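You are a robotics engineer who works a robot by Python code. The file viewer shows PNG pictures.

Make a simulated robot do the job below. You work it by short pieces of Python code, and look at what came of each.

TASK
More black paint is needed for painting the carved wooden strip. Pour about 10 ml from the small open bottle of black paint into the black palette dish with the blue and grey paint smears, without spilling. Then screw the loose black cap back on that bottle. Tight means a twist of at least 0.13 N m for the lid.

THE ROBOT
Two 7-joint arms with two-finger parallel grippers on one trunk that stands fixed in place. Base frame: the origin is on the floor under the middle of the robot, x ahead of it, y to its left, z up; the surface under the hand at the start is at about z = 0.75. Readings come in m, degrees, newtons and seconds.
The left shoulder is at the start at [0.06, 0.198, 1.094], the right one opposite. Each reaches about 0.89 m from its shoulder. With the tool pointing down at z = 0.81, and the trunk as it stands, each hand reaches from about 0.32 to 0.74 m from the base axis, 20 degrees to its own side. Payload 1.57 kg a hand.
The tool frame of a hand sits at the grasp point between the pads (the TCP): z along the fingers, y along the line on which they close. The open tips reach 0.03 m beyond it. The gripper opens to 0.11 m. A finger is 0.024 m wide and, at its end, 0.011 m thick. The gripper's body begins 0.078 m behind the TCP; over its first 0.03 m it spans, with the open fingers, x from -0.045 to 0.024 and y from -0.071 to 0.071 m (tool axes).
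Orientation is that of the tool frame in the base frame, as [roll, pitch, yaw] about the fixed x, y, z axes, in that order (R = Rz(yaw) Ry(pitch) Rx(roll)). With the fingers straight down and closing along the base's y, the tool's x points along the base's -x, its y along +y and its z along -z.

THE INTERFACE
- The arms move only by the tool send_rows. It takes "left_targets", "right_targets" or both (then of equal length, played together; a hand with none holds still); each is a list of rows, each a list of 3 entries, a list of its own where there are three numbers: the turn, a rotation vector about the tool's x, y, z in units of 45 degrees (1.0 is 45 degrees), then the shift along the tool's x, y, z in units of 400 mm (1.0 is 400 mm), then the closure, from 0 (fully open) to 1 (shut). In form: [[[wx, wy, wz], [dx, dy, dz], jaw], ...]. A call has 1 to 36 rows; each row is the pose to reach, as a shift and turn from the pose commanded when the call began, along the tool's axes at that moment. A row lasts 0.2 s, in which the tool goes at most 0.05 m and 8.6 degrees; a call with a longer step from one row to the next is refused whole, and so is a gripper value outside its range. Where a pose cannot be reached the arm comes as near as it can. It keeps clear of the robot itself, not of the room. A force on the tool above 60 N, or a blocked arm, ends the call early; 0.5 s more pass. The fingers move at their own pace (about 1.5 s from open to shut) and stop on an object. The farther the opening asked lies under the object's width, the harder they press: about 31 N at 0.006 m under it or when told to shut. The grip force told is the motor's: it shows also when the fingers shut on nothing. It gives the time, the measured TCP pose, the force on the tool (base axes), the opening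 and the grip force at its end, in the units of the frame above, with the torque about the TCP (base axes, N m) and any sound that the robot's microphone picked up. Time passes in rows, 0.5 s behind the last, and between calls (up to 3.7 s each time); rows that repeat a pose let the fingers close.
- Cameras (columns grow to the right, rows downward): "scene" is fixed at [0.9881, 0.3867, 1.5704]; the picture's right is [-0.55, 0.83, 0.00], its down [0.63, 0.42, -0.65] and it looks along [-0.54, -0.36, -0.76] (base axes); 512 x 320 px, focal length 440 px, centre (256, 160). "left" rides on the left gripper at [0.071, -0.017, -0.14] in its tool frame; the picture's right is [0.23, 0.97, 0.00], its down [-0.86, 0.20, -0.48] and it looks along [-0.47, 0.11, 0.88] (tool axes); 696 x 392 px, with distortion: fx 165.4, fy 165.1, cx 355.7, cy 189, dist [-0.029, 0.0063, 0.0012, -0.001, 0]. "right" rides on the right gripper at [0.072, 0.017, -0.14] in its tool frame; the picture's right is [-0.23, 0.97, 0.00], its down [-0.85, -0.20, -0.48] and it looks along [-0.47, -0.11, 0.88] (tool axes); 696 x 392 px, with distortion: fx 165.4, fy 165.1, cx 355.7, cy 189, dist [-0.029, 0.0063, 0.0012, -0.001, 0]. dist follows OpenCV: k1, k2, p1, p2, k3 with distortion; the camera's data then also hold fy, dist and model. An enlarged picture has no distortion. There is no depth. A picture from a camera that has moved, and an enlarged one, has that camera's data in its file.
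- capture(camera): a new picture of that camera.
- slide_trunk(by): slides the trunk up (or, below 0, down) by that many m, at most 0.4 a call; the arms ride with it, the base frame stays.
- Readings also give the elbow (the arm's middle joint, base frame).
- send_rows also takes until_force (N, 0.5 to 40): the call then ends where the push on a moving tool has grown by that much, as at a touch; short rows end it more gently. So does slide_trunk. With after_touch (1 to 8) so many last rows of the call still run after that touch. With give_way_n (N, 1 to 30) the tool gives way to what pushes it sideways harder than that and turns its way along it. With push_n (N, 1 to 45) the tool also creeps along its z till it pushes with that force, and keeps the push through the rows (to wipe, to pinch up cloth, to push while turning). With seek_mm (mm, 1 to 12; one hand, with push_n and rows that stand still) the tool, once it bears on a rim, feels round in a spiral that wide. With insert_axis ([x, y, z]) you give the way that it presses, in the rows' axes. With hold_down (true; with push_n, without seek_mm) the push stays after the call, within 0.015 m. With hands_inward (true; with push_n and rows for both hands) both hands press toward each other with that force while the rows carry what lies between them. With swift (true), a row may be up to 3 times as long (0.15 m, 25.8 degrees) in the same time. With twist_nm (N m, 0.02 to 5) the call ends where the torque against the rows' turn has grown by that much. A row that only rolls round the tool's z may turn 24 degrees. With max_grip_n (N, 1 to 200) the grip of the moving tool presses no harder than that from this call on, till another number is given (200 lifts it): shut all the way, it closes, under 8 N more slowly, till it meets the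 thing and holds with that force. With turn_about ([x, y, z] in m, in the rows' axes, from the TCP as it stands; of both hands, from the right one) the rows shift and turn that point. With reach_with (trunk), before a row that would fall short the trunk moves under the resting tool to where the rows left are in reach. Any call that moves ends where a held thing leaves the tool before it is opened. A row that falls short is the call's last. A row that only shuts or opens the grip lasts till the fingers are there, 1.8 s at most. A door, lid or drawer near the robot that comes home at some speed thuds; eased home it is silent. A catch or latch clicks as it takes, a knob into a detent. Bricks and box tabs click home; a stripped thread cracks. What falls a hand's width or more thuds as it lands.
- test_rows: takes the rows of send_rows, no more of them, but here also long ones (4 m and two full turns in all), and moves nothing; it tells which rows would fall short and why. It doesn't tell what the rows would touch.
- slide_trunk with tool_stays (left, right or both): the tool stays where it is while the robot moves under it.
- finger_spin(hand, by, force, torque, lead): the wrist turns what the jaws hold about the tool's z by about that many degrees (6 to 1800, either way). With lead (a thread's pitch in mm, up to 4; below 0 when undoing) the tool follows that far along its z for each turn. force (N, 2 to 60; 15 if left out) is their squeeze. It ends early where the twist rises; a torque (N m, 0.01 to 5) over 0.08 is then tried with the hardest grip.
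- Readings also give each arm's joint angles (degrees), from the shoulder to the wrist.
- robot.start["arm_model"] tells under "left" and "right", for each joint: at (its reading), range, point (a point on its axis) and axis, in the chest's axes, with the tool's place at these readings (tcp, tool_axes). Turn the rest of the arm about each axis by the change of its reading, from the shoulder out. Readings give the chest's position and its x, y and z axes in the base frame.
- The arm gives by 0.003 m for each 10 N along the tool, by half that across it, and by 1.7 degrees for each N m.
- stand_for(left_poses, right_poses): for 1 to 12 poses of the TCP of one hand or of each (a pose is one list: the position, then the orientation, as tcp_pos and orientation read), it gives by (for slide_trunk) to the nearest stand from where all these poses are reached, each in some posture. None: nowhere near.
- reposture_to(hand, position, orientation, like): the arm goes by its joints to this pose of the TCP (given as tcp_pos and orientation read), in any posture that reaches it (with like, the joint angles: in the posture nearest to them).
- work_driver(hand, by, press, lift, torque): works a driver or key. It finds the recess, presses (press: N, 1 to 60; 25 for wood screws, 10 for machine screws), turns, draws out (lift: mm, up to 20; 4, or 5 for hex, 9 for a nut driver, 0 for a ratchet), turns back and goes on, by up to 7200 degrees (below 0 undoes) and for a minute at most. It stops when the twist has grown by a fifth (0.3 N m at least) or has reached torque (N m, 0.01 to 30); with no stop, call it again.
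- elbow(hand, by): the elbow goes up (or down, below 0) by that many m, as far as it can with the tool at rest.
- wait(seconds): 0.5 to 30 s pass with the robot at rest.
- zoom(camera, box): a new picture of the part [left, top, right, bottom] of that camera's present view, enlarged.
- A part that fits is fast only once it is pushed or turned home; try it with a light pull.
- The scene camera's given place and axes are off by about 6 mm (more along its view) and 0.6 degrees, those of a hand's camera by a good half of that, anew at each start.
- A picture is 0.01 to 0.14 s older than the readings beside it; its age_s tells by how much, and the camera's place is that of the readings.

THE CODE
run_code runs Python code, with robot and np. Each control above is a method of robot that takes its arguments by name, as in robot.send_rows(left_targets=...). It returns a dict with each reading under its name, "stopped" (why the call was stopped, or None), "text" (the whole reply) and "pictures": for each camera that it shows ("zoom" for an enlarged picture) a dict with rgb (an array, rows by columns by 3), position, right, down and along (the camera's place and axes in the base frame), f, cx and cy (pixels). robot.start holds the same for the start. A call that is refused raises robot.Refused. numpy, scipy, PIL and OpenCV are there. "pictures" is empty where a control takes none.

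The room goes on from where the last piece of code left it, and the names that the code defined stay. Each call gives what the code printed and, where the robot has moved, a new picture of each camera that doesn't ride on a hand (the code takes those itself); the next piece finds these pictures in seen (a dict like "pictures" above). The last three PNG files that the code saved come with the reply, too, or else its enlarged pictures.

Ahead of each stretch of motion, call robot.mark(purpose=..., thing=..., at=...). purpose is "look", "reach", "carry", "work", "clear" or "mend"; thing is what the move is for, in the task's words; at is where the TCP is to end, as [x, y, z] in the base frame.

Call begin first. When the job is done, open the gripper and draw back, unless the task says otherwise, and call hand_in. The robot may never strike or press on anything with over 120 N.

Request:
begin()

```text
The code runs in /workdir/runs/start0.
t: 0.0
left_tcp_pos: [0.4509, 0.3172, 1.0618]
left_orientation: [-179.9, 0.0, 179.9]
left_wrist_force: [0.5, -0.2, -0.3]
left_wrist_torque: [0.0, 0.01, 0.01]
left_finger_gap: 0.1102
left_grasp_force: 0.0
left_joint angles: [6.4, 4.4, 0.9, 102.8, -21.1, 71.9, 1.0]
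left_elbow: [0.1196, 0.3092, 1.3816]
right_tcp_pos: [0.5381, -0.1098, 1.0983]
right_orientation: [180.0, -0.1, 180.0]
right_wrist_force: [-1.0, 0.0, 0.1]
right_wrist_torque: [-0.03, -0.01, 0.01]
right_finger_gap: 0.1098
right_grasp_force: 0.1
right_joint angles: [-27.7, 27.6, -11.8, 78.4, -13.9, 80.7, 19.8]
right_elbow: [0.2163, -0.2169, 1.3584]
trunk travel left (down, up): [-0.542, 0.048]
chest position: [0.0028, 0.0009, 1.0937]
chest axes: [[1.0, 0.0, -0.0016], [0.0, 1.0, -0.0005], [0.0016, 0.0005, 1.0]]
at 0 s; pictures: scene
```

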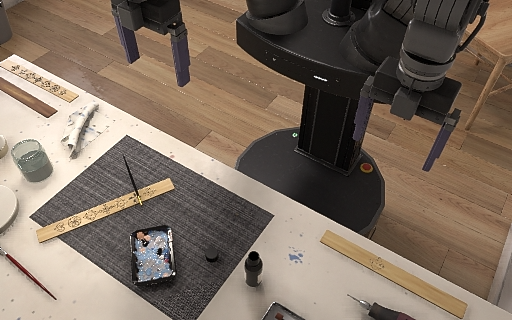

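```python
from PIL import Image
import json
print({k:v for k,v in robot.start.items() if k not in('pictures','text')})
def save(p,name,s=1):
    im=Image.fromarray(np.asarray(p['rgb']).astype('uint8'))
    if s!=1: im=im.resize((int(im.width*s),int(im.height*s)),Image.LANCZOS)
    im.save(name)
z=robot.zoom(camera='scene',box=[110,200,302,320]);Z0=z['pictures']['zoom'];save(Z0,'z.png')
print({k:v for k,v in Z0.items() if k!='rgb'},Z0['rgb'].shape)
L0=robot.capture(camera='left')['pictures']['left'];save(L0,'l.png',2)
R0=robot.capture(camera='right')['pictures']['right'];save(R0,'r.png',2)
print({k:v for k,v in L0.items() if k!='rgb'})
```

```text
{'stopped': None, 't': 0.0, 'left_tcp_pos': [0.4509, 0.3172, 1.0618], 'left_orientation': [-179.9, 0.0, 179.9], 'left_wrist_force': [0.5, -0.2, -0.3], 'left_wrist_torque': [0.0, 0.01, 0.01], 'left_finger_gap': 0.1102, 'left_grasp_force': 0.0, 'left_joint angles': [6.4, 4.4, 0.9, 102.8, -21.1, 71.9, 1.0], 'left_elbow': [0.1196, 0.3092, 1.3816], 'right_tcp_pos': [0.5381, -0.1098, 1.0983], 'right_orientation': [180.0, -0.1, 180.0], 'right_wrist_force': [-1.0, 0.0, 0.1], 'right_wrist_torque': [-0.03, -0.01, 0.01], 'right_finger_gap': 0.1098, 'right_grasp_force': 0.1, 'right_joint angles': [-27.7, 27.6, -11.8, 78.4, -13.9, 80.7, 19.8], 'right_elbow': [0.2163, -0.2169, 1.3584], 'trunk travel left (down, up)': [-0.542, 0.048], 'chest position': [0.0028, 0.0009, 1.0937], 'chest axes': [[1.0, 0.0, -0.0016], [0.0, 1.0, -0.0005], [0.0016, 0.0005, 1.0]], 'arm_model': {'left': {'at': [6.37, 4.45, 0.86, 102.81, -21.13, 71.89, 0.96], 'range': [[-129.0, 129.0], [-84.0, 118.0], [-147.0, 147.0], [2.0, 147.0], [-164.0, 164.0], [-81.0, 81.0], [-172.0, 172.0]], 'point': [[0.0585, 0.143, -0.1502], [0.0582, 0.1978, 0.0004], [0.0652, 0.2301, 0.0867],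 [0.1173, 0.3078, 0.2843], [0.2299, 0.3189, 0.2833], [0.4465, 0.3153, 0.213], [0.4467, 0.3153, 0.143]], 'axis': [[-0.0015, 0.3424, 0.9396], [-0.1103, 0.9338, -0.3405], [-0.0755, -0.3495, -0.9339], [-0.0955, 0.9348, -0.3421], [-0.9511, 0.0157, 0.3084], [0.0168, 0.9999, 0.0008], [-0.0026, -0.0008, 1.0]], 'slides': [False, False, False, False, False, False, False], 'tcp': [0.4472, 0.3155, -0.03], 'tool_axes': [[-1.0, 0.0001, -0.0026], [0.0001, 1.0, 0.0008], [0.0026, 0.0008, -1.0]]}, 'right': {'at': [-27.66, 27.58, -11.84, 78.37, -13.89, 80.75, 19.84], 'range': [[-129.0, 129.0], [-84.0, 118.0], [-147.0, 147.0], [2.0, 147.0], [-164.0, 164.0], [-81.0, 81.0], [-172.0, 172.0]], 'point': [[0.0585, -0.144, -0.1503], [0.0582, -0.199, 0.0002], [0.096, -0.2085, 0.084], [0.2153, -0.2175, 0.267], [0.323, -0.1878, 0.2846], [0.5346, -0.1115, 0.2485], [0.5348, -0.1115, 0.1785]], 'axis': [[0.0015, 0.3434, -0.9392], [-0.4647, 0.8319, 0.3034], [0.4087, -0.1025, 0.9069], [-0.2936, 0.9261, 0.2369], [0.9288, 0.335, -0.1584], [-0.3393, 0.9407, -0.0001], [0.0023, 0.0007, -1.0]], 'slides': [False, False, False, False, False, False, False], 'tcp': [0.5352, -0.1113, 0.0055], 'tool_axes': [[-1.0, 0.0001, -0.0023], [0.0001, 1.0, 0.0007], [0.0023, 0.0007, -1.0]]}}}
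{'position': array([0.9881, 0.3867, 1.5704]), 'right': array([-0.5545,  0.8322,  0.    ]), 'down': array([ 0.63  ,  0.4198, -0.6533]), 'along': array([-0.5436, -0.3623, -0.7571]), 'f': 1172.3, 'cx': 389.3, 'cy': -106.7, 'age_s': 0.025} (320, 512, 3)
{'position': array([0.3794, 0.3008, 1.2019]), 'right': array([-2.261e-01,  9.741e-01, -8.000e-04]), 'down': array([0.8559, 0.1992, 0.4774]), 'along': array([ 0.4651,  0.1073, -0.8787]), 'f': 165.4, 'cx': 355.7, 'cy': 189.0, 'fy': 165.1, 'dist': array([-0.029 ,  0.0063,  0.0012, -0.001 ,  0.    ]), 'model': 'radial', 'age_s': 0.024}
at 0 s; pictures: z.png, l.png, r.png
```

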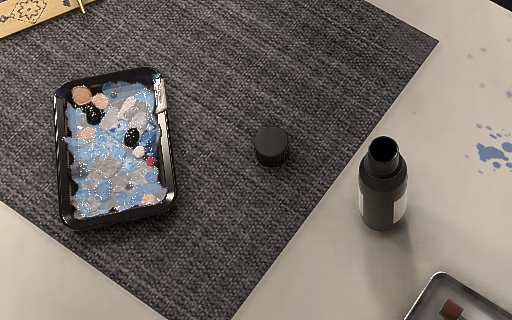

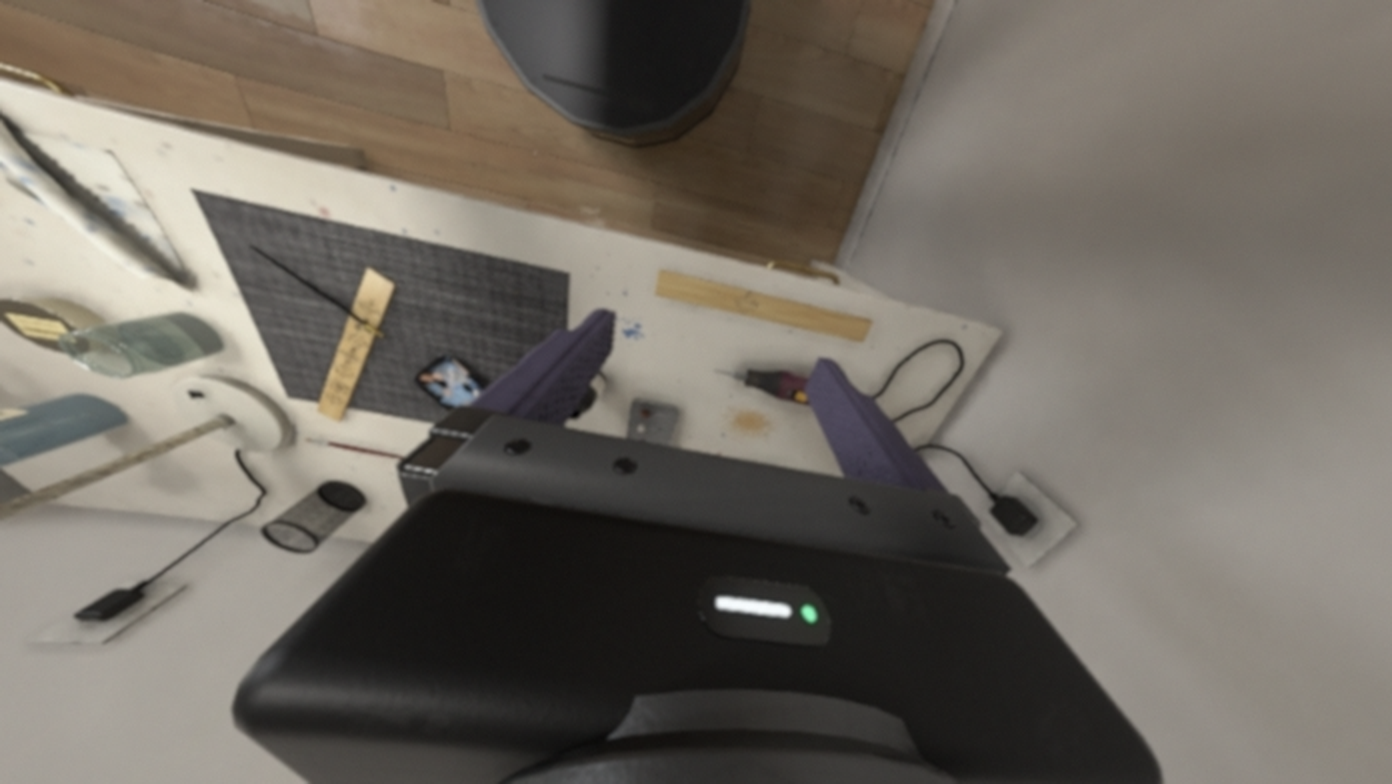

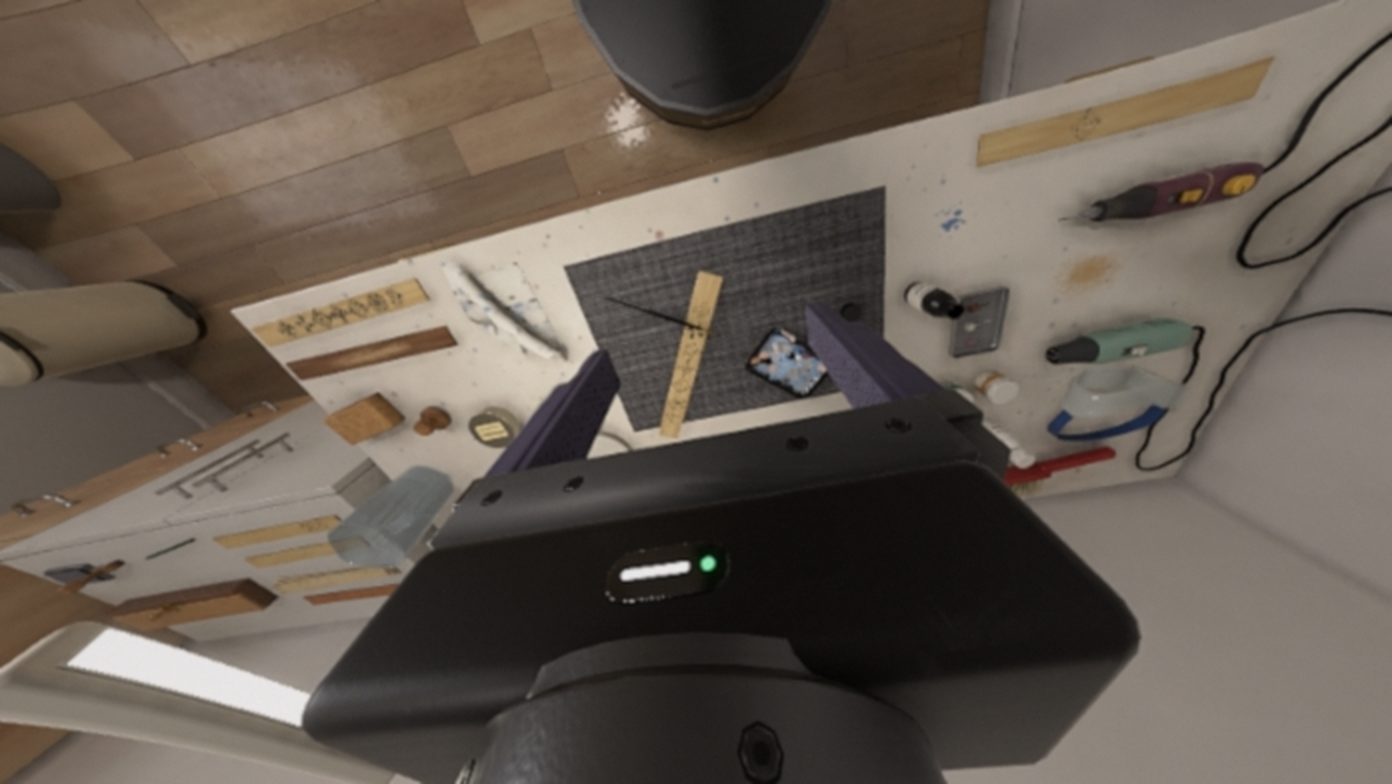

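```python
def zoom(cam,box,name=None,s=2):
    p=robot.zoom(camera=cam,box=box)['pictures']['zoom']
    if name: save(p,name,s)
    return p
ZB=zoom('scene',[216,245,296,295],'a.png')
ZP=zoom('scene',[120,220,232,290],'b.png')
ZR=zoom('right',[360,120,520,210],'c.png')
for p in (ZB,ZP,ZR): print({k:v for k,v in p.items() if k!='rgb'},p['rgb'].shape)
```

```text
{'position': array([0.9881, 0.3867, 1.5704]), 'right': array([-0.5545,  0.8322,  0.    ]), 'down': array([ 0.63  ,  0.4198, -0.6533]), 'along': array([-0.5436, -0.3623, -0.7571]), 'f': 2813.4, 'cx': 256.0, 'cy': -544.0, 'age_s': 0.025} (320, 512, 3)
{'position': array([0.9881, 0.3867, 1.5704]), 'right': array([-0.5545,  0.8322,  0.    ]), 'down': array([ 0.63  ,  0.4198, -0.6533]), 'along': array([-0.5436, -0.3623, -0.7571]), 'f': 2009.6, 'cx': 621.7, 'cy': -274.3, 'age_s': 0.025} (320, 512, 3)
{'position': array([ 0.4682, -0.0935,  1.2372]), 'right': array([ 0.2278,  0.9737, -0.001 ]), 'down': array([ 0.8552, -0.1996,  0.4783]), 'along': array([ 0.4655, -0.1098, -0.8782]), 'f': 693.6, 'cx': -16.5, 'cy': 299.8, 'age_s': 0.041} (390, 696, 3)
at 0 s; pictures: a.png, b.png, c.png
```

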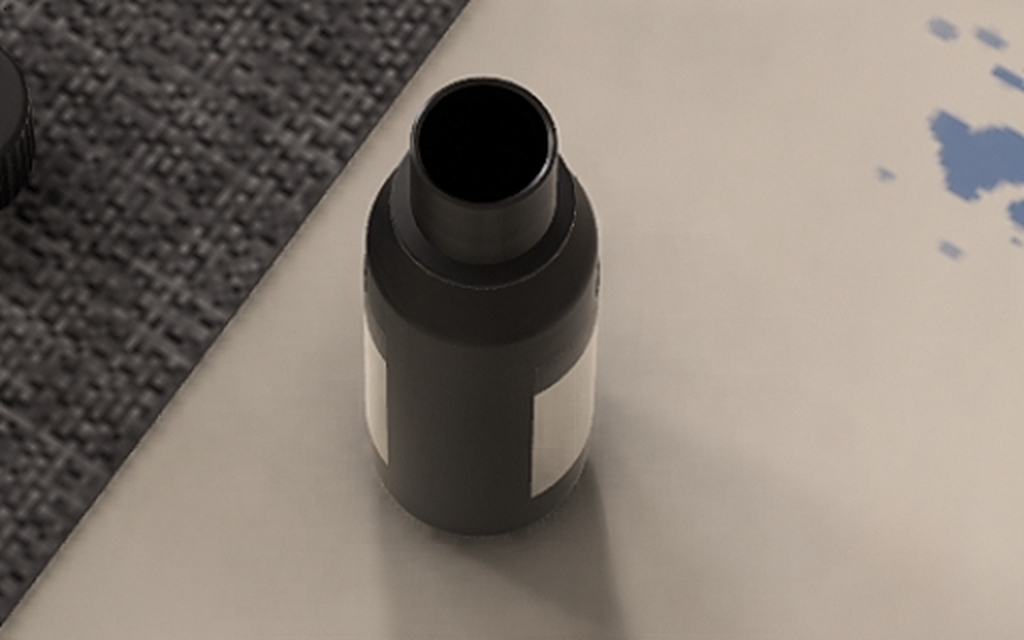

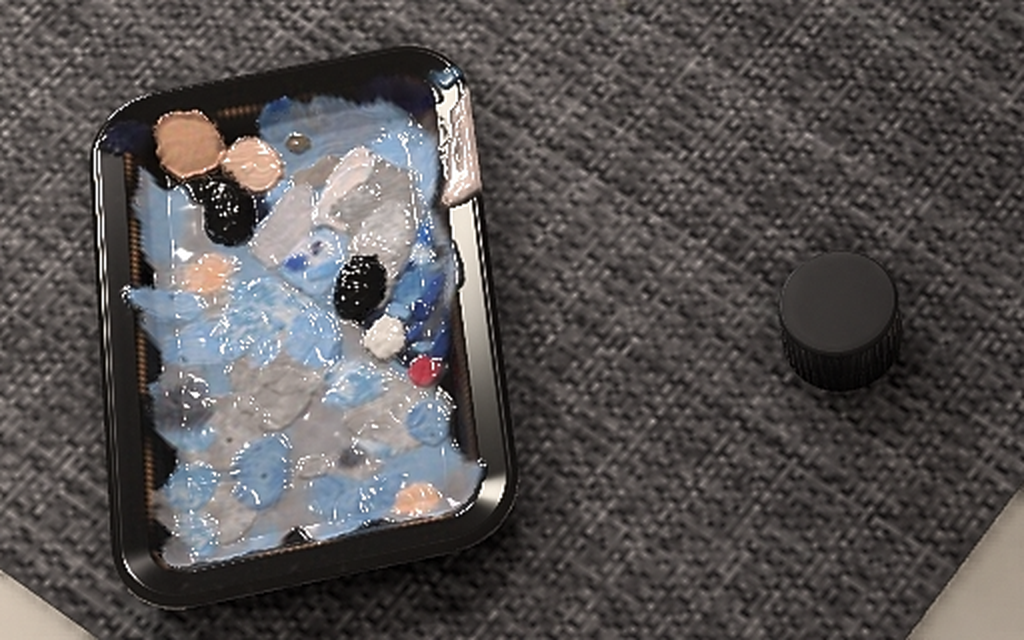

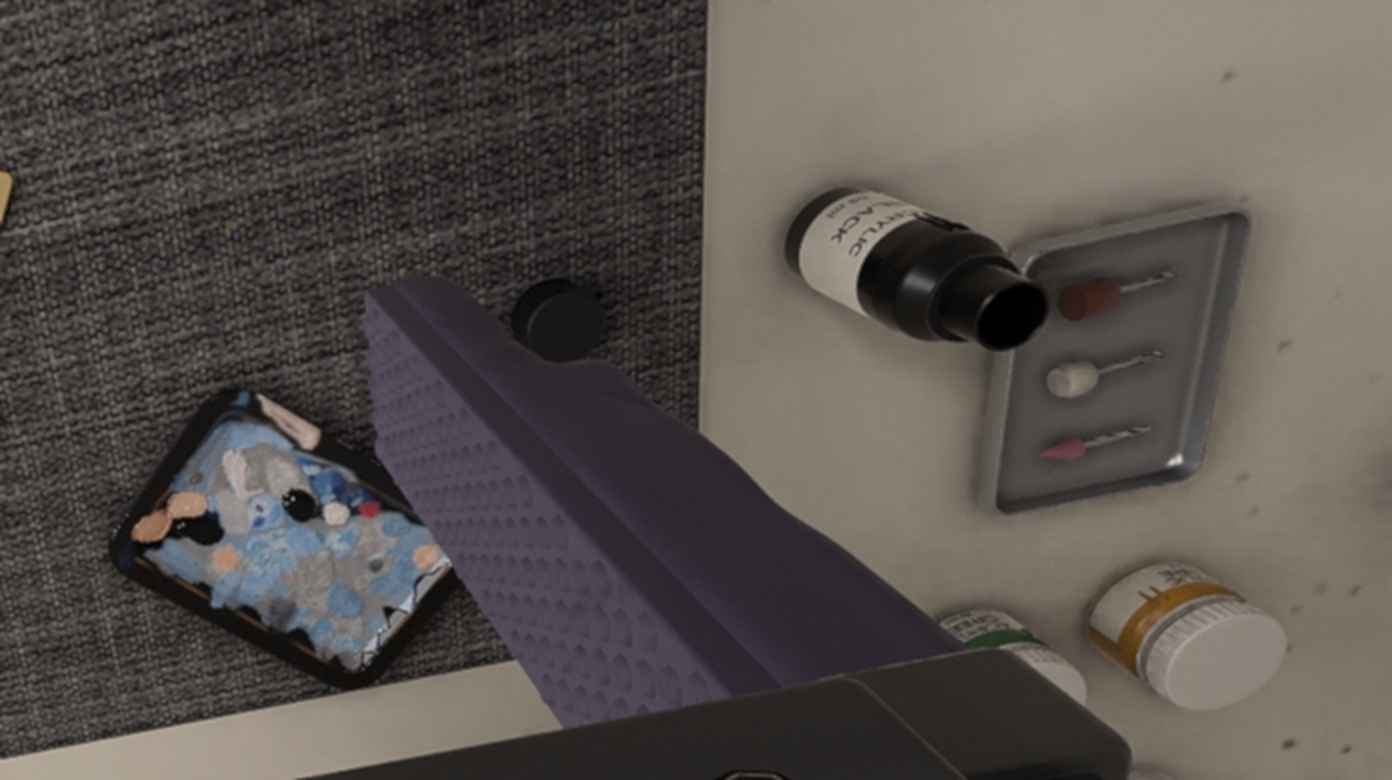

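```python
import cv2
def ray(p,u,v):
    if 'dist' in p and p.get('dist') is not None:
        K=np.array([[p['f'],0,p['cx']],[0,p.get('fy',p['f']),p['cy']],[0,0,1]])
        x,y=cv2.undistortPointsIter(np.array([[[u,v]]],float),K,np.array(p['dist']),None,None,(3,100,1e-9))[0,0]
    else: x,y=(u-p['cx'])/p['f'],(v-p['cy'])/p['f']
    d=x*np.array(p['right'])+y*np.array(p['down'])+np.array(p['along'])
    return np.array(p['position']),d/np.linalg.norm(d)
def onz(p,u,v,z):
    o,d=ray(p,u,v);return o+d*(z-o[2])/d[2]
def tri(*rs):
    A=np.zeros((3,3));b=np.zeros(3)
    for o,d in rs:
        M=np.eye(3)-np.outer(d,d);A+=M;b+=M@o
    X=np.linalg.solve(A,b)
    return X.round(4),[round(float(np.linalg.norm(np.cross(X-o,d))),4) for o,d in rs]
def proj(p,X):
    X=np.atleast_2d(X)-p['position'];x=X@p['right']/(X@p['along']);y=X@p['down']/(X@p['along'])
    if p.get('dist') is not None:
        k1,k2,p1,p2,k3=p['dist'];r=x*x+y*y;s=1+k1*r+k2*r*r
        x,y=x*s+2*p1*x*y+p2*(r+2*x*x),y*s+p1*(r+2*y*y)+2*p2*x*y
    return np.c_[p['cx']+p['f']*x,p['cy']+p.get('fy',p['f'])*y]
np.set_printoptions(precision=4,suppress=True,linewidth=150)
r2=lambda p,u,v:ray(p,u/2,v/2)
print('mouth',tri(r2(ZB,485,142),r2(ZR,1011,313)))
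print('cap',tri(r2(ZP,838,301),r2(ZR,565,326)))
print('red',tri(r2(ZP,424,371),r2(ZR,370,510)))
print('white',tri(r2(ZP,385,338),r2(ZR,335,514)))
print('brown',tri(r2(ZP,297,143),r2(ZR,196,478)))
S0=robot.start['pictures']['scene']
print('matcorner',tri(ray(Z0,439,41),r2(R0,885,186),r2(L0,569,273)))
print('matcorner2',tri(ray(S0,127,135),r2(R0,565,266),r2(L0,191,189)))
ZR2=zoom('right',[440,130,500,165],'a.png')
ZL=zoom('left',[260,160,380,228],'b.png')
ZR3=zoom('right',[430,90,640,260],'c.png')
```

```text
mouth (array([0.6576, 0.169 , 0.8437]), [0.0063, 0.0063])
cap (array([0.6646, 0.0706, 0.7657]), [0.0072, 0.0072])
red (array([0.7262, 0.0002, 0.7542]), [0.007, 0.007])
white (array([ 0.725 , -0.0129,  0.7538]), [0.0068, 0.0068])
brown (array([ 0.6982, -0.0631,  0.7539]), [0.0074, 0.0074])
matcorner (array([0.5064, 0.1268, 0.7464]), [0.0096, 0.0054, 0.0063])
matcorner2 (array([ 0.5069, -0.3277,  0.7426]), [0.0091, 0.0089, 0.0007])
at 0 s; pictures: a.png, b.png, c.png
```

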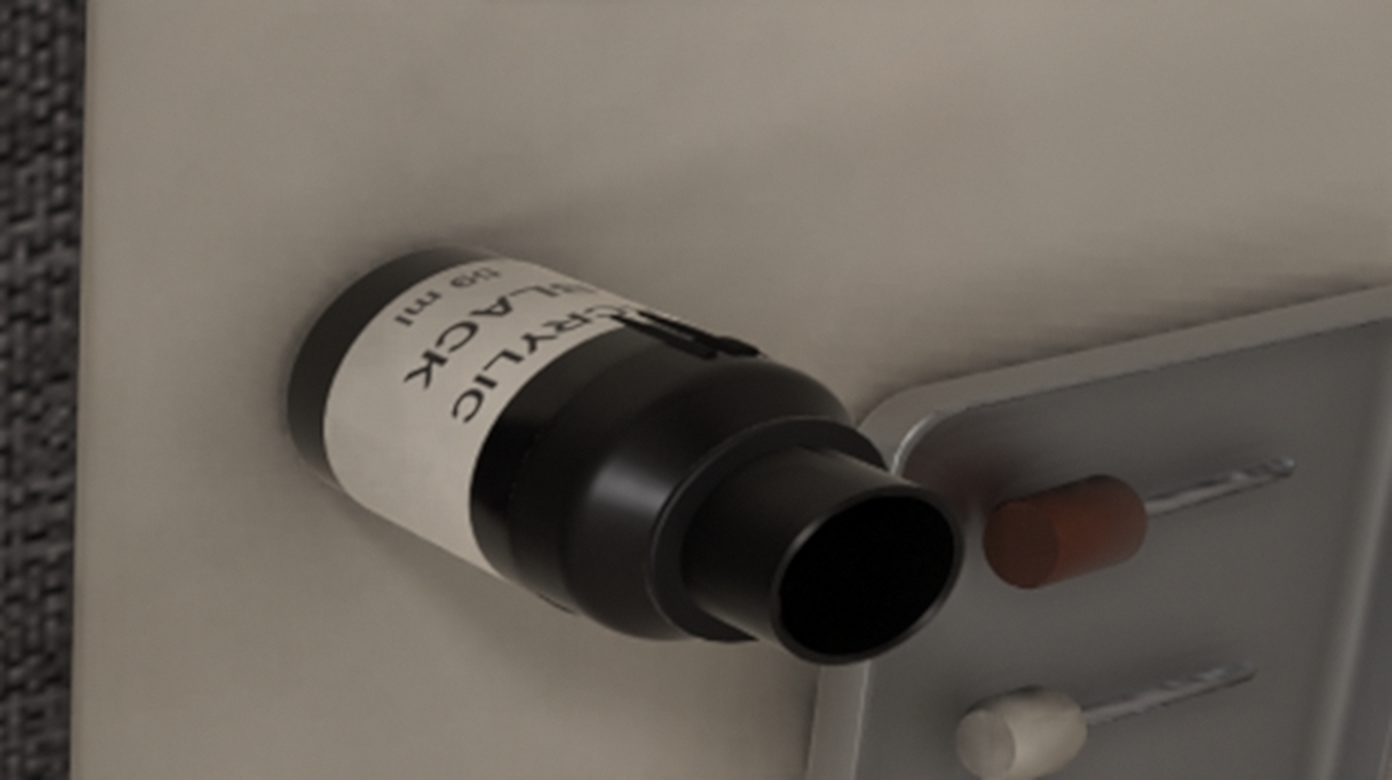

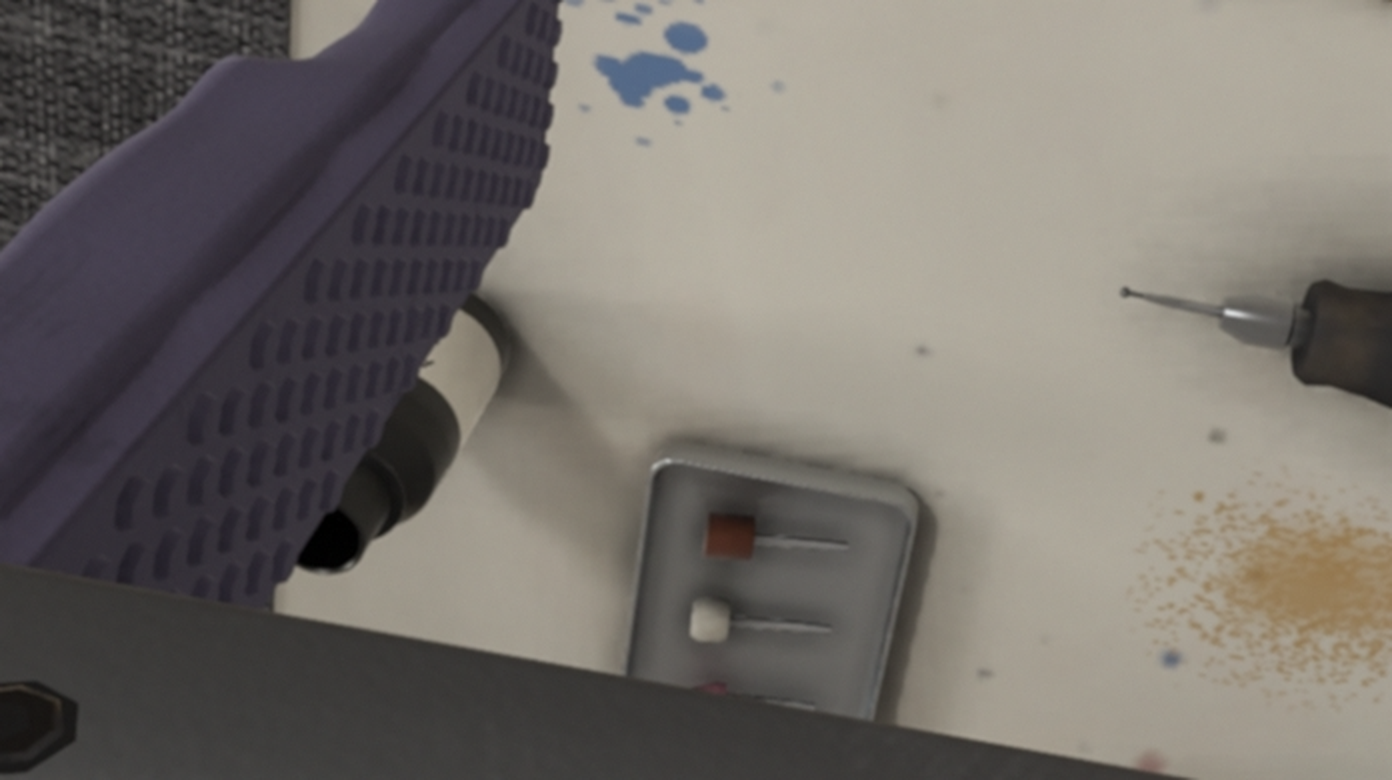

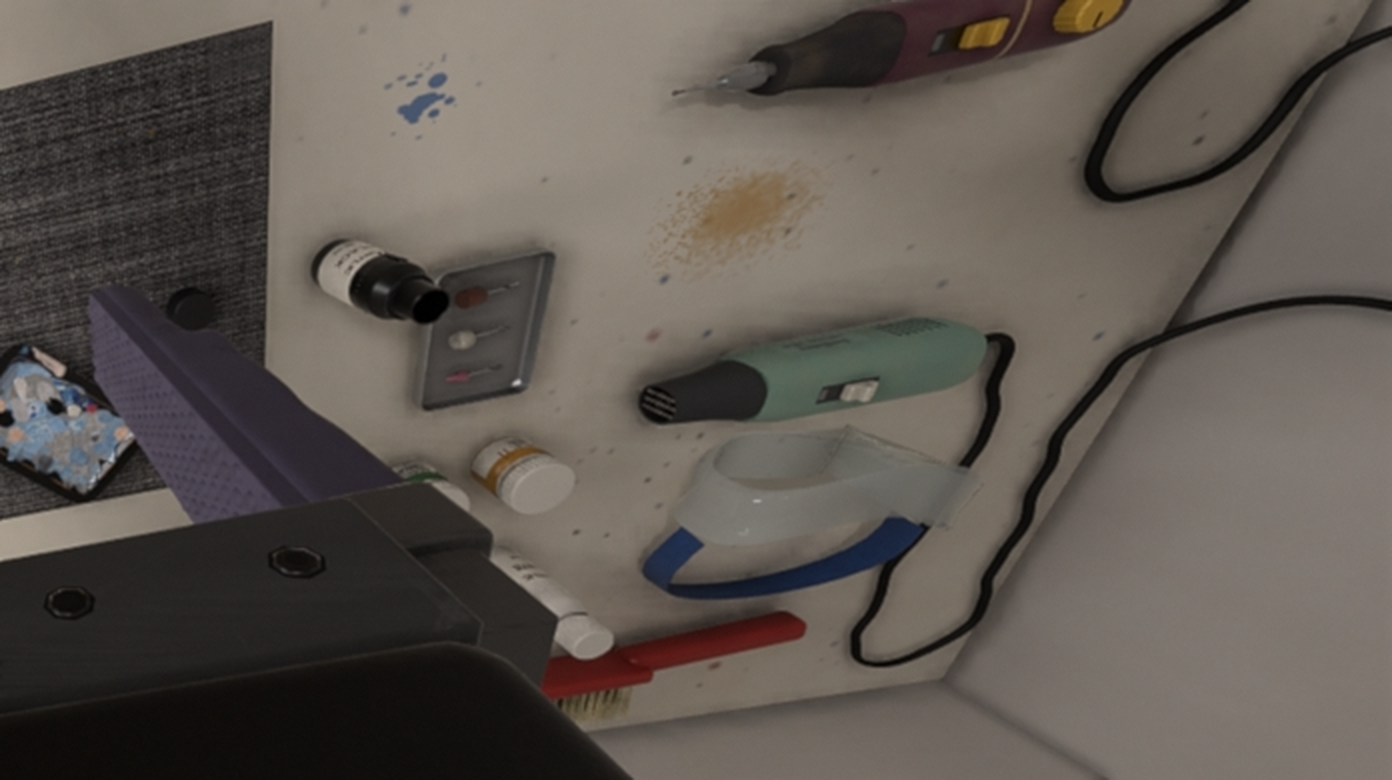

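```python
import time
from scipy.spatial.transform import Rotation as Rot
def ortho(p,x0,x1,y0,y1,res,z=0.75):
    xs=np.arange(x1,x0,-res);ys=np.arange(y1,y0,-res)
    X,Y=np.meshgrid(xs,ys,indexing='ij')
    P=np.c_[X.ravel(),Y.ravel(),np.full(X.size,z)]
    uv=proj(p,P).reshape(X.shape+(2,)).astype('float32')-0.5
    im=cv2.remap(np.asarray(p['rgb']).astype('uint8'),uv[...,0],uv[...,1],cv2.INTER_CUBIC)
    return im,uv+0.5
t0=time.time()
SA=zoom('scene',[230,190,438,320]);SB=zoom('scene',[20,120,260,270])
LA=zoom('left',[250,100,450,213]);LB=zoom('left',[80,80,300,204])
RA=zoom('right',[410,50,610,163]);RB=zoom('right',[260,80,490,210])
print(time.time()-t0)
ims=[ortho(p,0.42,0.85,0.05,0.5,0.001)[0] for p in (SA,LA,RA)]
Image.fromarray(np.hstack(ims)).save('a.png')
ims=[ortho(p,0.42,0.85,-0.36,0.12,0.001)[0] for p in (SB,LB,RB)]
Image.fromarray(np.hstack(ims)).save('b.png')
```

```text
3.572138786315918
at 0 s; pictures: a.png, b.png
```

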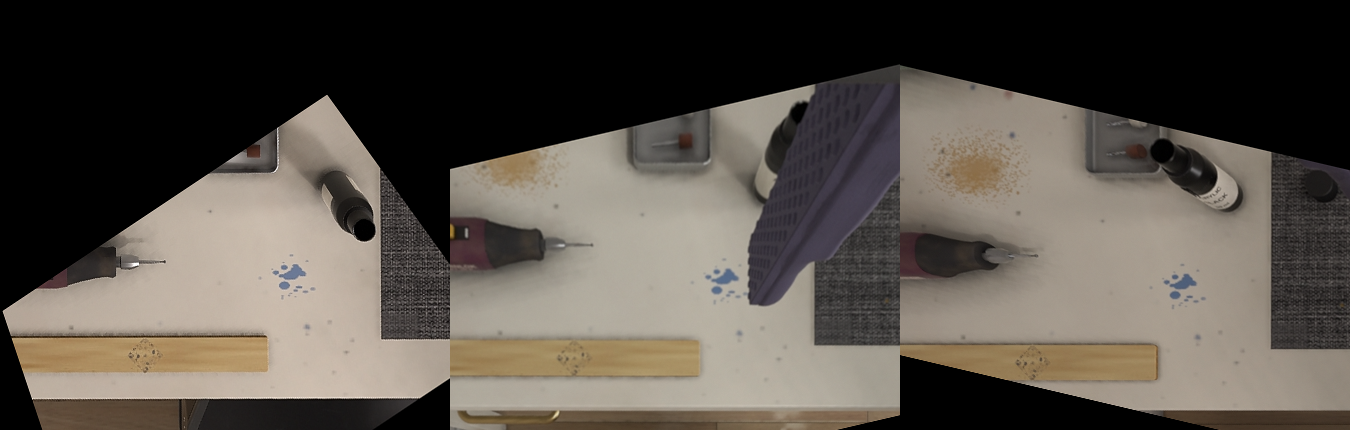

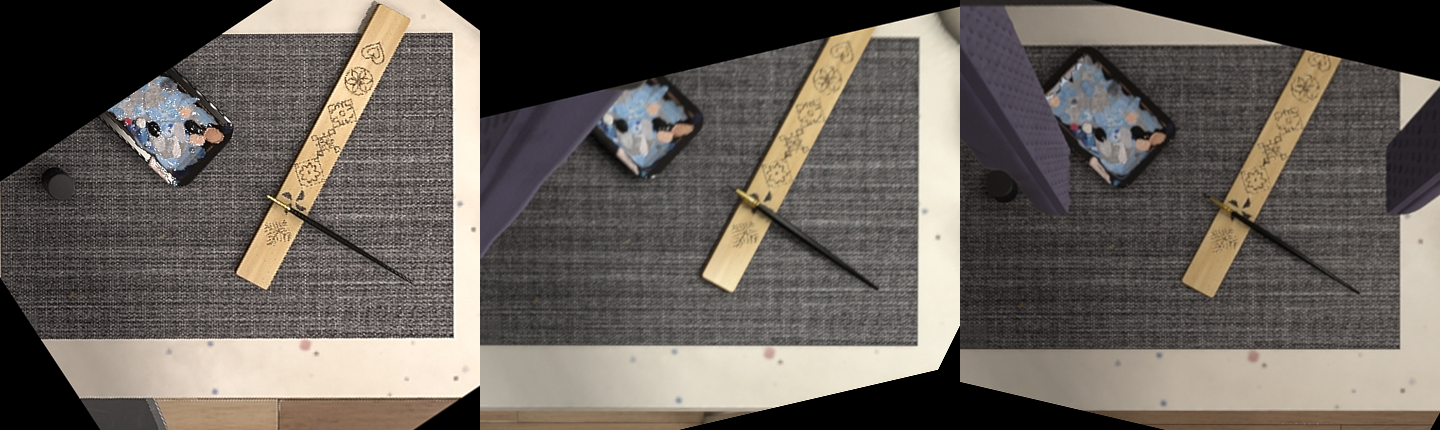

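```python
from scipy.optimize import least_squares
CAL={'scene':np.zeros(6),'left':np.zeros(6),'right':np.zeros(6)};ZT=0.75
def camof(p):
    return p['cam']
for p in (SA,SB,ZB,ZP,Z0,S0):p['cam']='scene'
for p in (LA,LB,L0,ZL):p['cam']='left'
for p in (RA,RB,R0,ZR,ZR2,ZR3):p['cam']='right'
def zoom(cam,box,name=None,s=2):
    p=dict(robot.zoom(camera=cam,box=[float(b) for b in box])['pictures']['zoom']);p['cam']=cam
    if name: save(p,name,s)
    return p
def cap(cam,name=None,s=2):
    p=dict(robot.capture(camera=cam)['pictures'][cam]);p['cam']=cam
    if name: save(p,name,s)
    return p
def C(p,cal=None):
    c=(cal or CAL)[p['cam']];q=dict(p)
    M=np.c_[p['right'],p['down'],p['along']];U,_,Vt=np.linalg.svd(M);M=U@Vt
    q['position']=p['position']+M@c[:3]
    M=M@Rot.from_rotvec(c[3:]).as_matrix()
    q['right'],q['down'],q['along']=M.T
    return q
def hp(im,s=6):
    g=np.log(cv2.cvtColor(im,cv2.COLOR_RGB2GRAY).astype('float32')+10)
    return cv2.GaussianBlur(g,(0,0),1.2)-cv2.GaussianBlur(g,(0,0),s)
def match(p,q,box,res=0.001,w=14,srch=26,thr=0.7,n=250):
    a,ua=ortho(C(p),*box,res,ZT);b,ub=ortho(C(q),*box,res,ZT)
    A,B=hp(a),hp(b)
    m=cv2.erode((a.sum(2)>0).astype('uint8'),np.ones((2*w+16,2*w+16),'uint8'))
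    pts=cv2.goodFeaturesToTrack(A,n,0.0005,14,mask=m)
    out=[]
    if pts is None:return out
    for x,y in pts[:,0].astype(int):
        r=w+srch
        if x<r or y<r or x>=A.shape[1]-r or y>=A.shape[0]-r:continue
        s=cv2.matchTemplate(B[y-r:y+r+1,x-r:x+r+1],A[y-w:y+w+1,x-w:x+w+1],cv2.TM_CCOEFF_NORMED)
        j,i=np.unravel_index(s.argmax(),s.shape)
        if s.max()<thr or min(i,j)==0 or max(i,j)==2*srch:continue
        di=0.5*(s[j,i-1]-s[j,i+1])/(s[j,i-1]-2*s[j,i]+s[j,i+1]);dj=0.5*(s[j-1,i]-s[j+1,i])/(s[j-1,i]-2*s[j,i]+s[j+1,i])
        xx,yy=x+i+di-srch,y+j+dj-srch
        P=np.array([box[1]-yy*res,box[3]-xx*res,ZT])
        out.append((p,ua[y,x].astype(float),q,proj(C(q),P)[0],(xx-x,yy-y)))
    if not out:return out
    d=np.array([o[4] for o in out]);md=np.median(d,0)
    out=[o for o in out if np.linalg.norm(o[4]-md)<5]
    print(p['cam'],q['cam'],len(out),md)
    return out
bA=(0.42,0.85,0.0,0.5);bB=(0.42,0.85,-0.42,0.16)
G=[match(SA,LA,bA),match(SA,RA,bA),match(LA,RA,bA),match(SB,LB,bB),match(SB,RB,bB),match(LB,RB,bB)]
def onzv(p,uv,z):
    d=np.outer((uv[:,0]-p['cx'])/p['f'],p['right'])+np.outer((uv[:,1]-p['cy'])/p['f'],p['down'])+p['along']
    return p['position']+d*((z-p['position'][2])/d[:,2])[:,None]
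EXTRA=[]
def ba():
    global CAL,ZT,ZM
    gs=[(g[0][0],np.array([o[1] for o in g]),g[0][2],np.array([o[3] for o in g])) for g in G if g]
    mats=[]
    for p,u,q,v in gs:
        X=onzv(C(p),u,ZT);mats.append((X[:,0]>0.505)&(X[:,0]<0.81)&(X[:,1]<0.13)&(X[:,1]>-0.32))
    def f(x):
        cal={'scene':x[:6],'left':x[6:12],'right':x[12:18]};r=[]
        for (p,u,q,v),m in zip(gs,mats):
            z=x[18]+m*x[19]
            e=(onzv(C(p,cal),u,z)-onzv(C(q,cal),v,z))[:,:2].ravel()/0.0005
            r.append(np.sign(e)*np.sqrt(np.log1p(e*e))*min(1,np.sqrt(25/len(u))))
        for fn in EXTRA:r.append(fn(cal,x[18]))
        sg=np.r_[[.006]*2,.009,[.0105]*3,([.0035]*3+[.006]*3)*2]
        r.append(x[:18]/sg);r.append([(x[18]-.75)/.004,(x[19]-.001)/.001])
        return np.concatenate(r)
    s=least_squares(f,np.r_[CAL['scene'],CAL['left'],CAL['right'],ZT,0.001],x_scale=0.005)
    x=s.x;CAL={'scene':x[:6],'left':x[6:12],'right':x[12:18]};ZT=x[18];ZM=x[19]
    print(CAL,ZT,ZM,'rms',np.sqrt(np.mean(s.fun**2)));print('sd',np.sqrt(np.diag(np.linalg.inv(s.jac.T@s.jac))))
ba()
r2=lambda p,u,v:ray(C(p),u/2,v/2)
print('mouth',tri(r2(ZB,485,142),r2(ZR2,868,574),r2(ZL,328,540)))
print('cap',tri(r2(ZP,838,301),r2(ZR,565,326)))
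print('red',tri(r2(ZP,424,371),r2(ZR,370,510)))
print('white',tri(r2(ZP,385,338),r2(ZR,335,514)))
print('brown',tri(r2(ZP,297,143),r2(ZR,196,478)))
```

```text
scene left 34 [-16.701    4.9163]
scene right 37 [-9.841   9.7886]
left right 46 [6.6658 4.8313]
scene left 191 [-14.7426   5.5089]
scene right 195 [-12.2301  10.4887]
left right 195 [2.2275 4.9871]
{'scene': array([ 0.0025,  0.0006, -0.0036,  0.0013,  0.0155, -0.0011]), 'left': array([-0.0024, -0.002 ,  0.0023,  0.0042, -0.0006, -0.0006]), 'right': array([ 0.0015,  0.0007, -0.0017,  0.0004,  0.005 ,  0.0027])} 0.7511671829349733 0.0005277830357864737 rms 0.3215139011871566
sd [0.0033 0.0026 0.0052 0.0013 0.0028 0.0028 0.0026 0.0024 0.0022 0.0011 0.002  0.0031 0.0027 0.0026 0.0022 0.0021 0.0023 0.0031 0.0031 0.0002]
mouth (array([0.6558, 0.1796, 0.8461]), [0.0009, 0.0006, 0.0013])
cap (array([0.6608, 0.0801, 0.7677]), [0.0003, 0.0003])
red (array([0.7217, 0.0094, 0.7572]), [0.0, 0.0])
white (array([ 0.7203, -0.0036,  0.7569]), [0.0002, 0.0002])
brown (array([ 0.6932, -0.0535,  0.7573]), [0.0002, 0.0002])
at 0 s; pictures: none, as the robot has not moved
```

```python
def circ(c,r,ax=(0,0,1),n=120):
    ax=np.array(ax,float);ax/=np.linalg.norm(ax);a=np.cross(ax,[0.3,0.9,0.1]);a/=np.linalg.norm(a);b=np.cross(ax,a)
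    t=np.linspace(0,2*np.pi,n);return np.array(c)+r*(np.outer(np.cos(t),a)+np.outer(np.sin(t),b))
def enh(p,s=2,g=0.55):
    im=cv2.resize(np.asarray(p['rgb']).astype('uint8'),None,fx=s,fy=s,interpolation=cv2.INTER_CUBIC)
    return (255*(im/255.)**g).astype('uint8')
def over(p,curves,name,s=2,g=0.55):
    im=enh(p,s,g)
    for cv_ in curves:
        for u,v in proj(C(p),cv_)*s:
            if abs(u)<1e4 and abs(v)<1e4: cv2.circle(im,(int(u),int(v)),1,(255,0,0),-1)
    Image.fromarray(im).save(name)
def dcirc(p,pts,c,r,ax=(0,0,1)):
    uv=proj(C(p),circ(c,r,ax,720))*2
    return [cv2.pointPolygonTest(uv.astype('float32'),(float(a),float(b)),True) for a,b in pts]
def f(x):
    c=lambda z:[x[0],x[1],z];c2=lambda z:[x[0],x[1],z]
    r=dcirc(ZB,[(411,142),(559,142),(485,76),(485,208)],c(x[2]),x[3])+dcirc(ZR2,[(963,540),(835,665),(772,605),(895,484)],c2(x[2]),x[3])
    r+=dcirc(ZB,[(389,208),(578,208),(485,290)],c(x[4]),x[5])+dcirc(ZR2,[(646,570),(800,417),(700,465)],c2(x[4]),x[5])
    r+=dcirc(ZB,[(365,245),(601,245),(485,347)],c(x[6]),x[7])+dcirc(ZR2,[(562,545)],c2(x[6]),x[7])
    r+=dcirc(ZB,[(483,537),(420,517),(545,515)],c(ZT+0.001),x[8])+dcirc(ZR2,[(287,400),(440,247),(340,297)],c2(ZT+0.001),x[8])
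    return np.array(r)
s=least_squares(f,[.6558,.1796,.846,.0106,.831,.0137,.82,.0173,.017],diff_step=None,x_scale=0.001,jac=lambda x:np.array([(f(x+e*5e-5)-f(x-e*5e-5))/1e-4 for e in np.eye(len(x))]).T)
x=s.x;print(x,x[[2,4,6]]-ZT,s.fun.round(1))
cs=[circ([x[0],x[1],z],r) for z,r in [(x[2],x[3]),(x[4],x[3]),(x[4],x[5]),(x[6],x[7]),(ZT+.001,x[8])]]
over(ZB,cs,'a.png');over(ZR2,cs,'b.png')
BX=x.copy()
for uv in [(80,118),(465,30),(527,535),(120,622)]:print(onz(C(ZP),uv[0]/2,uv[1]/2,0.764))
ZC=zoom('scene',[188,241,236,271])
over(ZC,[circ([0.6608,0.0801,0.7677],.013),circ([0.6608,0.0801,0.752],.013)],'c.png')
```

```text
[0.6555 0.1787 0.8463 0.0105 0.8289 0.0138 0.818  0.0174 0.0165] [0.0951 0.0777 0.0668] [-1.1 -0.8 -1.2  0.6  2.  -0.4  1.5 -1.5 -0.5  0.7 -2.3 -0.7  0.9  1.7 -0.4  0.5 -1.4  0.9 -0.2  2.   0.7 -0.1 -2.8  1. ]
[ 0.7185 -0.0963  0.764 ]
[ 0.6508 -0.0378  0.764 ]
[0.7415 0.0566 0.764 ]
[ 0.8043 -0.0024  0.764 ]
at 0 s; pictures: a.png, b.png, c.png
```

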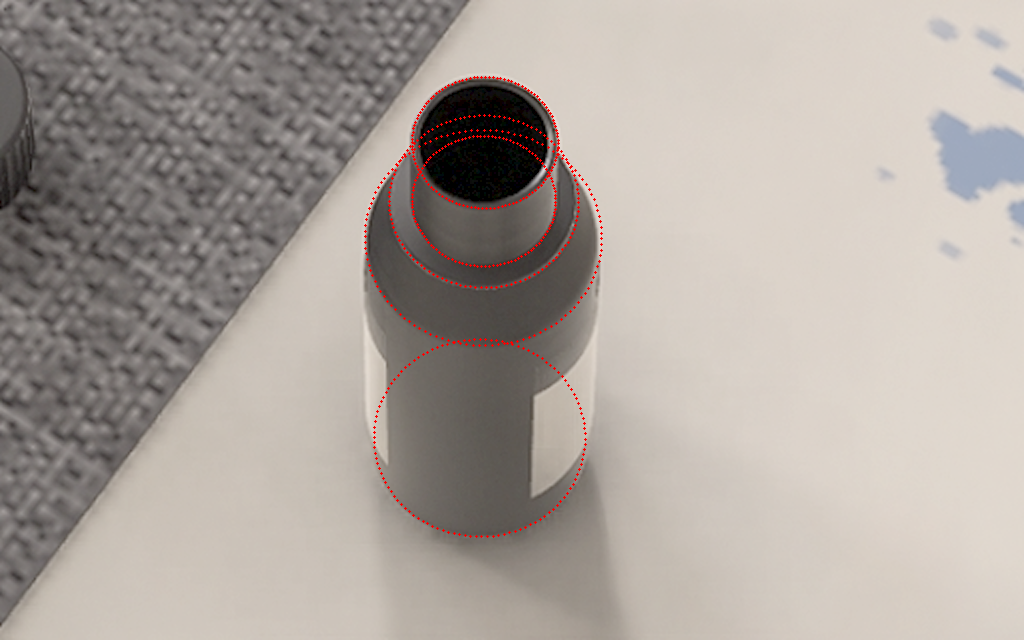

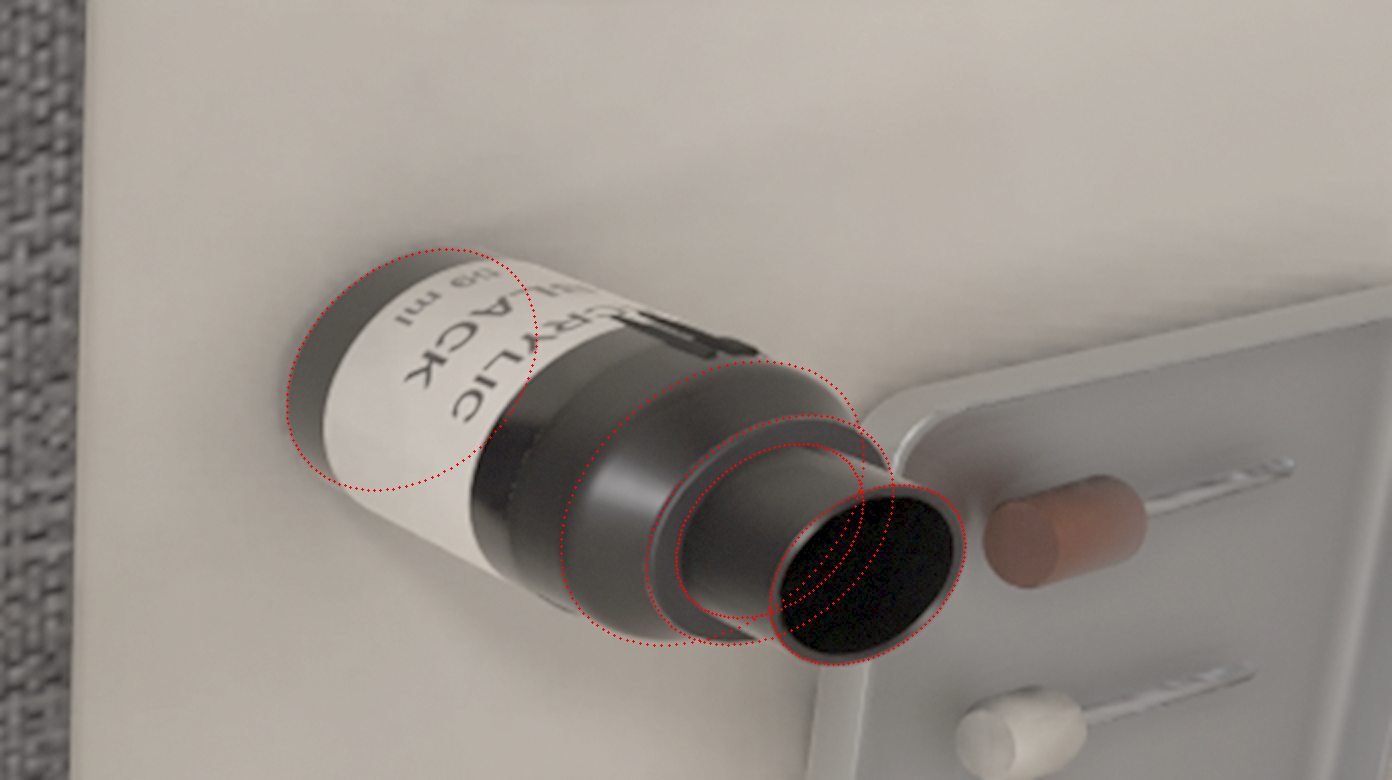

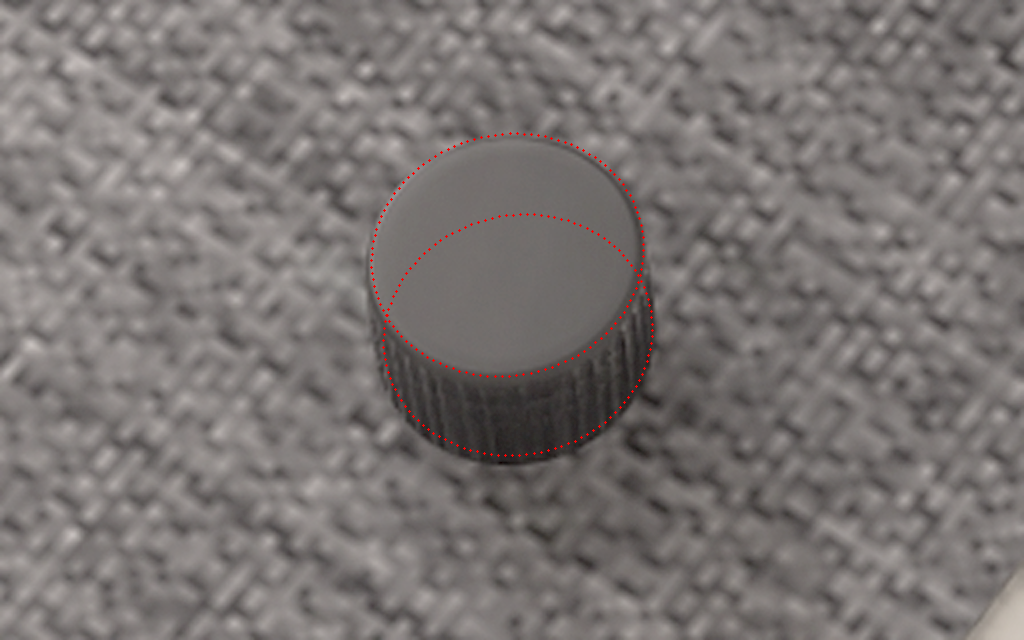

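```python
r=robot.capture(camera='scene');print([k for k in r],r['text'])
print('lampbase',onz(C(L0),230/2,415/2,0.77))
for uv in [(95,630),(300,720),(0,650)]:
    o,d=r2(R0,*uv);print(d,[ (o+d*(y-o[1])/d[1]).round(3) for y in(-.3,-.4)])
o,d=r2(L0,0,510);print([(o+d*(y-o[1])/d[1]).round(3) for y in(-.35,-.4)])
zoom('left',[0,120,260,330],'a.png');zoom('right',[0,200,300,392],'b.png');zoom('scene',[300,0,512,180],'c.png')
AM=robot.start['arm_model'];ST=dict(robot.start)
def fk(h,q,st=None,pts=False):
    st=st or ST;m=AM[h];R=np.eye(3);t=np.zeros(3);P=[]
    for i in range(7):
        Ri=Rot.from_rotvec(np.array(m['axis'][i])/np.linalg.norm(m['axis'][i])*np.radians(q[i]-m['at'][i])).as_matrix();p=np.array(m['point'][i])
        P.append(R@p+t);t=R@(p-Ri@p)+t;R=R@Ri
    Rc=np.array(st['chest axes']).T;pc=np.array(st['chest position'])
    pos=Rc@(R@np.array(m['tcp'])+t)+pc;Rt=Rc@R@np.array(m['tool_axes']).T
    return (pos,Rt,np.array(P)@Rc.T+pc) if pts else (pos,Rt)
def ik(h,p,R,q0,st=None,w=0.0003):
    rg=np.array(AM[h]['range']);q0=np.clip(np.array(q0,float),rg[:,0]+1.1,rg[:,1]-1.1)
    def f(q):
        a,B=fk(h,q,st);return np.r_[(a-p)*10,Rot.from_matrix(B@R.T).as_rotvec()*2,(q-q0)*w]
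    s=least_squares(f,q0,bounds=(rg[:,0]+1,rg[:,1]-1),x_scale=30)
    return s.x,np.linalg.norm(s.fun[:6])/10
for h in('left','right'):print(fk(h,ST[h+'_joint angles'],pts=True))
# held volume against tilt
def prof(z): return np.where(z<0.066,0.0165,np.where(z<0.077,0.0165-(z-.066)/.011*.0038,0.0095))
def Vret(th,head=0,prof=prof,H=0.095,z0=0.002):
    z=np.linspace(z0,H,2000);r=prof(z);t=np.radians(th);rl=prof(np.array([H]))[0]
    u=(-rl+((H-z)*np.cos(t)+head)/np.sin(t))/r;u=np.clip(u,-1,1)
    return 1e6*np.sum(r*r*(np.pi/2+np.arcsin(u)+u*np.sqrt(1-u*u)))*(z[1]-z[0])
for th in (20,40,50,60,65,70,72,74,76,78,80,82,85,90,95):print(th,round(Vret(th),1),round(Vret(th,0.002),1),round(Vret(th,0,lambda z:z*0+0.0145),1))
```

```text
['stopped', 'text', 'taken', 'pictures'] taken
lampbase [ 0.8459 -0.3936  0.77  ]
[ 0.307  -0.9232 -0.2313] [array([ 0.538, -0.3  ,  1.187]), array([ 0.571, -0.4  ,  1.162])]
[ 0.559  -0.806  -0.1947] [array([ 0.613, -0.3  ,  1.189]), array([ 0.682, -0.4  ,  1.165])]
[ 0.2731 -0.9398 -0.2053] [array([ 0.529, -0.3  ,  1.194]), array([ 0.558, -0.4  ,  1.172])]
[array([ 0.818, -0.35 ,  0.962]), array([ 0.852, -0.4  ,  0.943])]
(array([0.45  , 0.3163, 1.0632]), array([[-1.    , -0.001 ,  0.0019],
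       [-0.001 ,  1.    , -0.0001],
       [-0.0019, -0.0001, -1.    ]]), array([[0.0611, 0.1438, 0.9433],
       [0.061 , 0.1987, 1.0939],
       [0.0681, 0.231 , 1.1802],
       [0.1203, 0.3088, 1.3777],
       [0.2329, 0.32  , 1.3766],
       [0.4494, 0.3164, 1.3062],
       [0.4496, 0.3163, 1.2362]]))
(array([ 0.538 , -0.1097,  1.0982]), array([[-1.    , -0.0021,  0.0011],
       [-0.0021,  1.    ,  0.0003],
       [-0.0011,  0.0003, -1.    ]]), array([[ 0.0611, -0.1432,  0.9434],
       [ 0.061 , -0.1981,  1.0939],
       [ 0.0989, -0.2075,  1.1777],
       [ 0.2185, -0.2163,  1.3605],
       [ 0.3262, -0.1864,  1.3778],
       [ 0.5376, -0.1098,  1.3412],
       [ 0.5378, -0.1098,  1.2712]]))
20 66.3 66.8 58.0
40 65.0 65.7 53.4
50 63.4 64.7 50.0
60 59.7 61.7 44.9
65 56.6 59.1 40.9
70 51.8 55.2 35.1
72 49.1 52.9 32.0
74 45.8 50.1 28.1
76 41.6 46.5 23.9
78 37.0 42.2 19.6
80 32.3 37.5 15.4
82 27.4 32.7 11.3
85 20.2 25.3 5.8
90 9.4 13.8 -0.0
95 1.9 4.6 0.0
at 0 s; pictures: a.png, b.png, c.png
```

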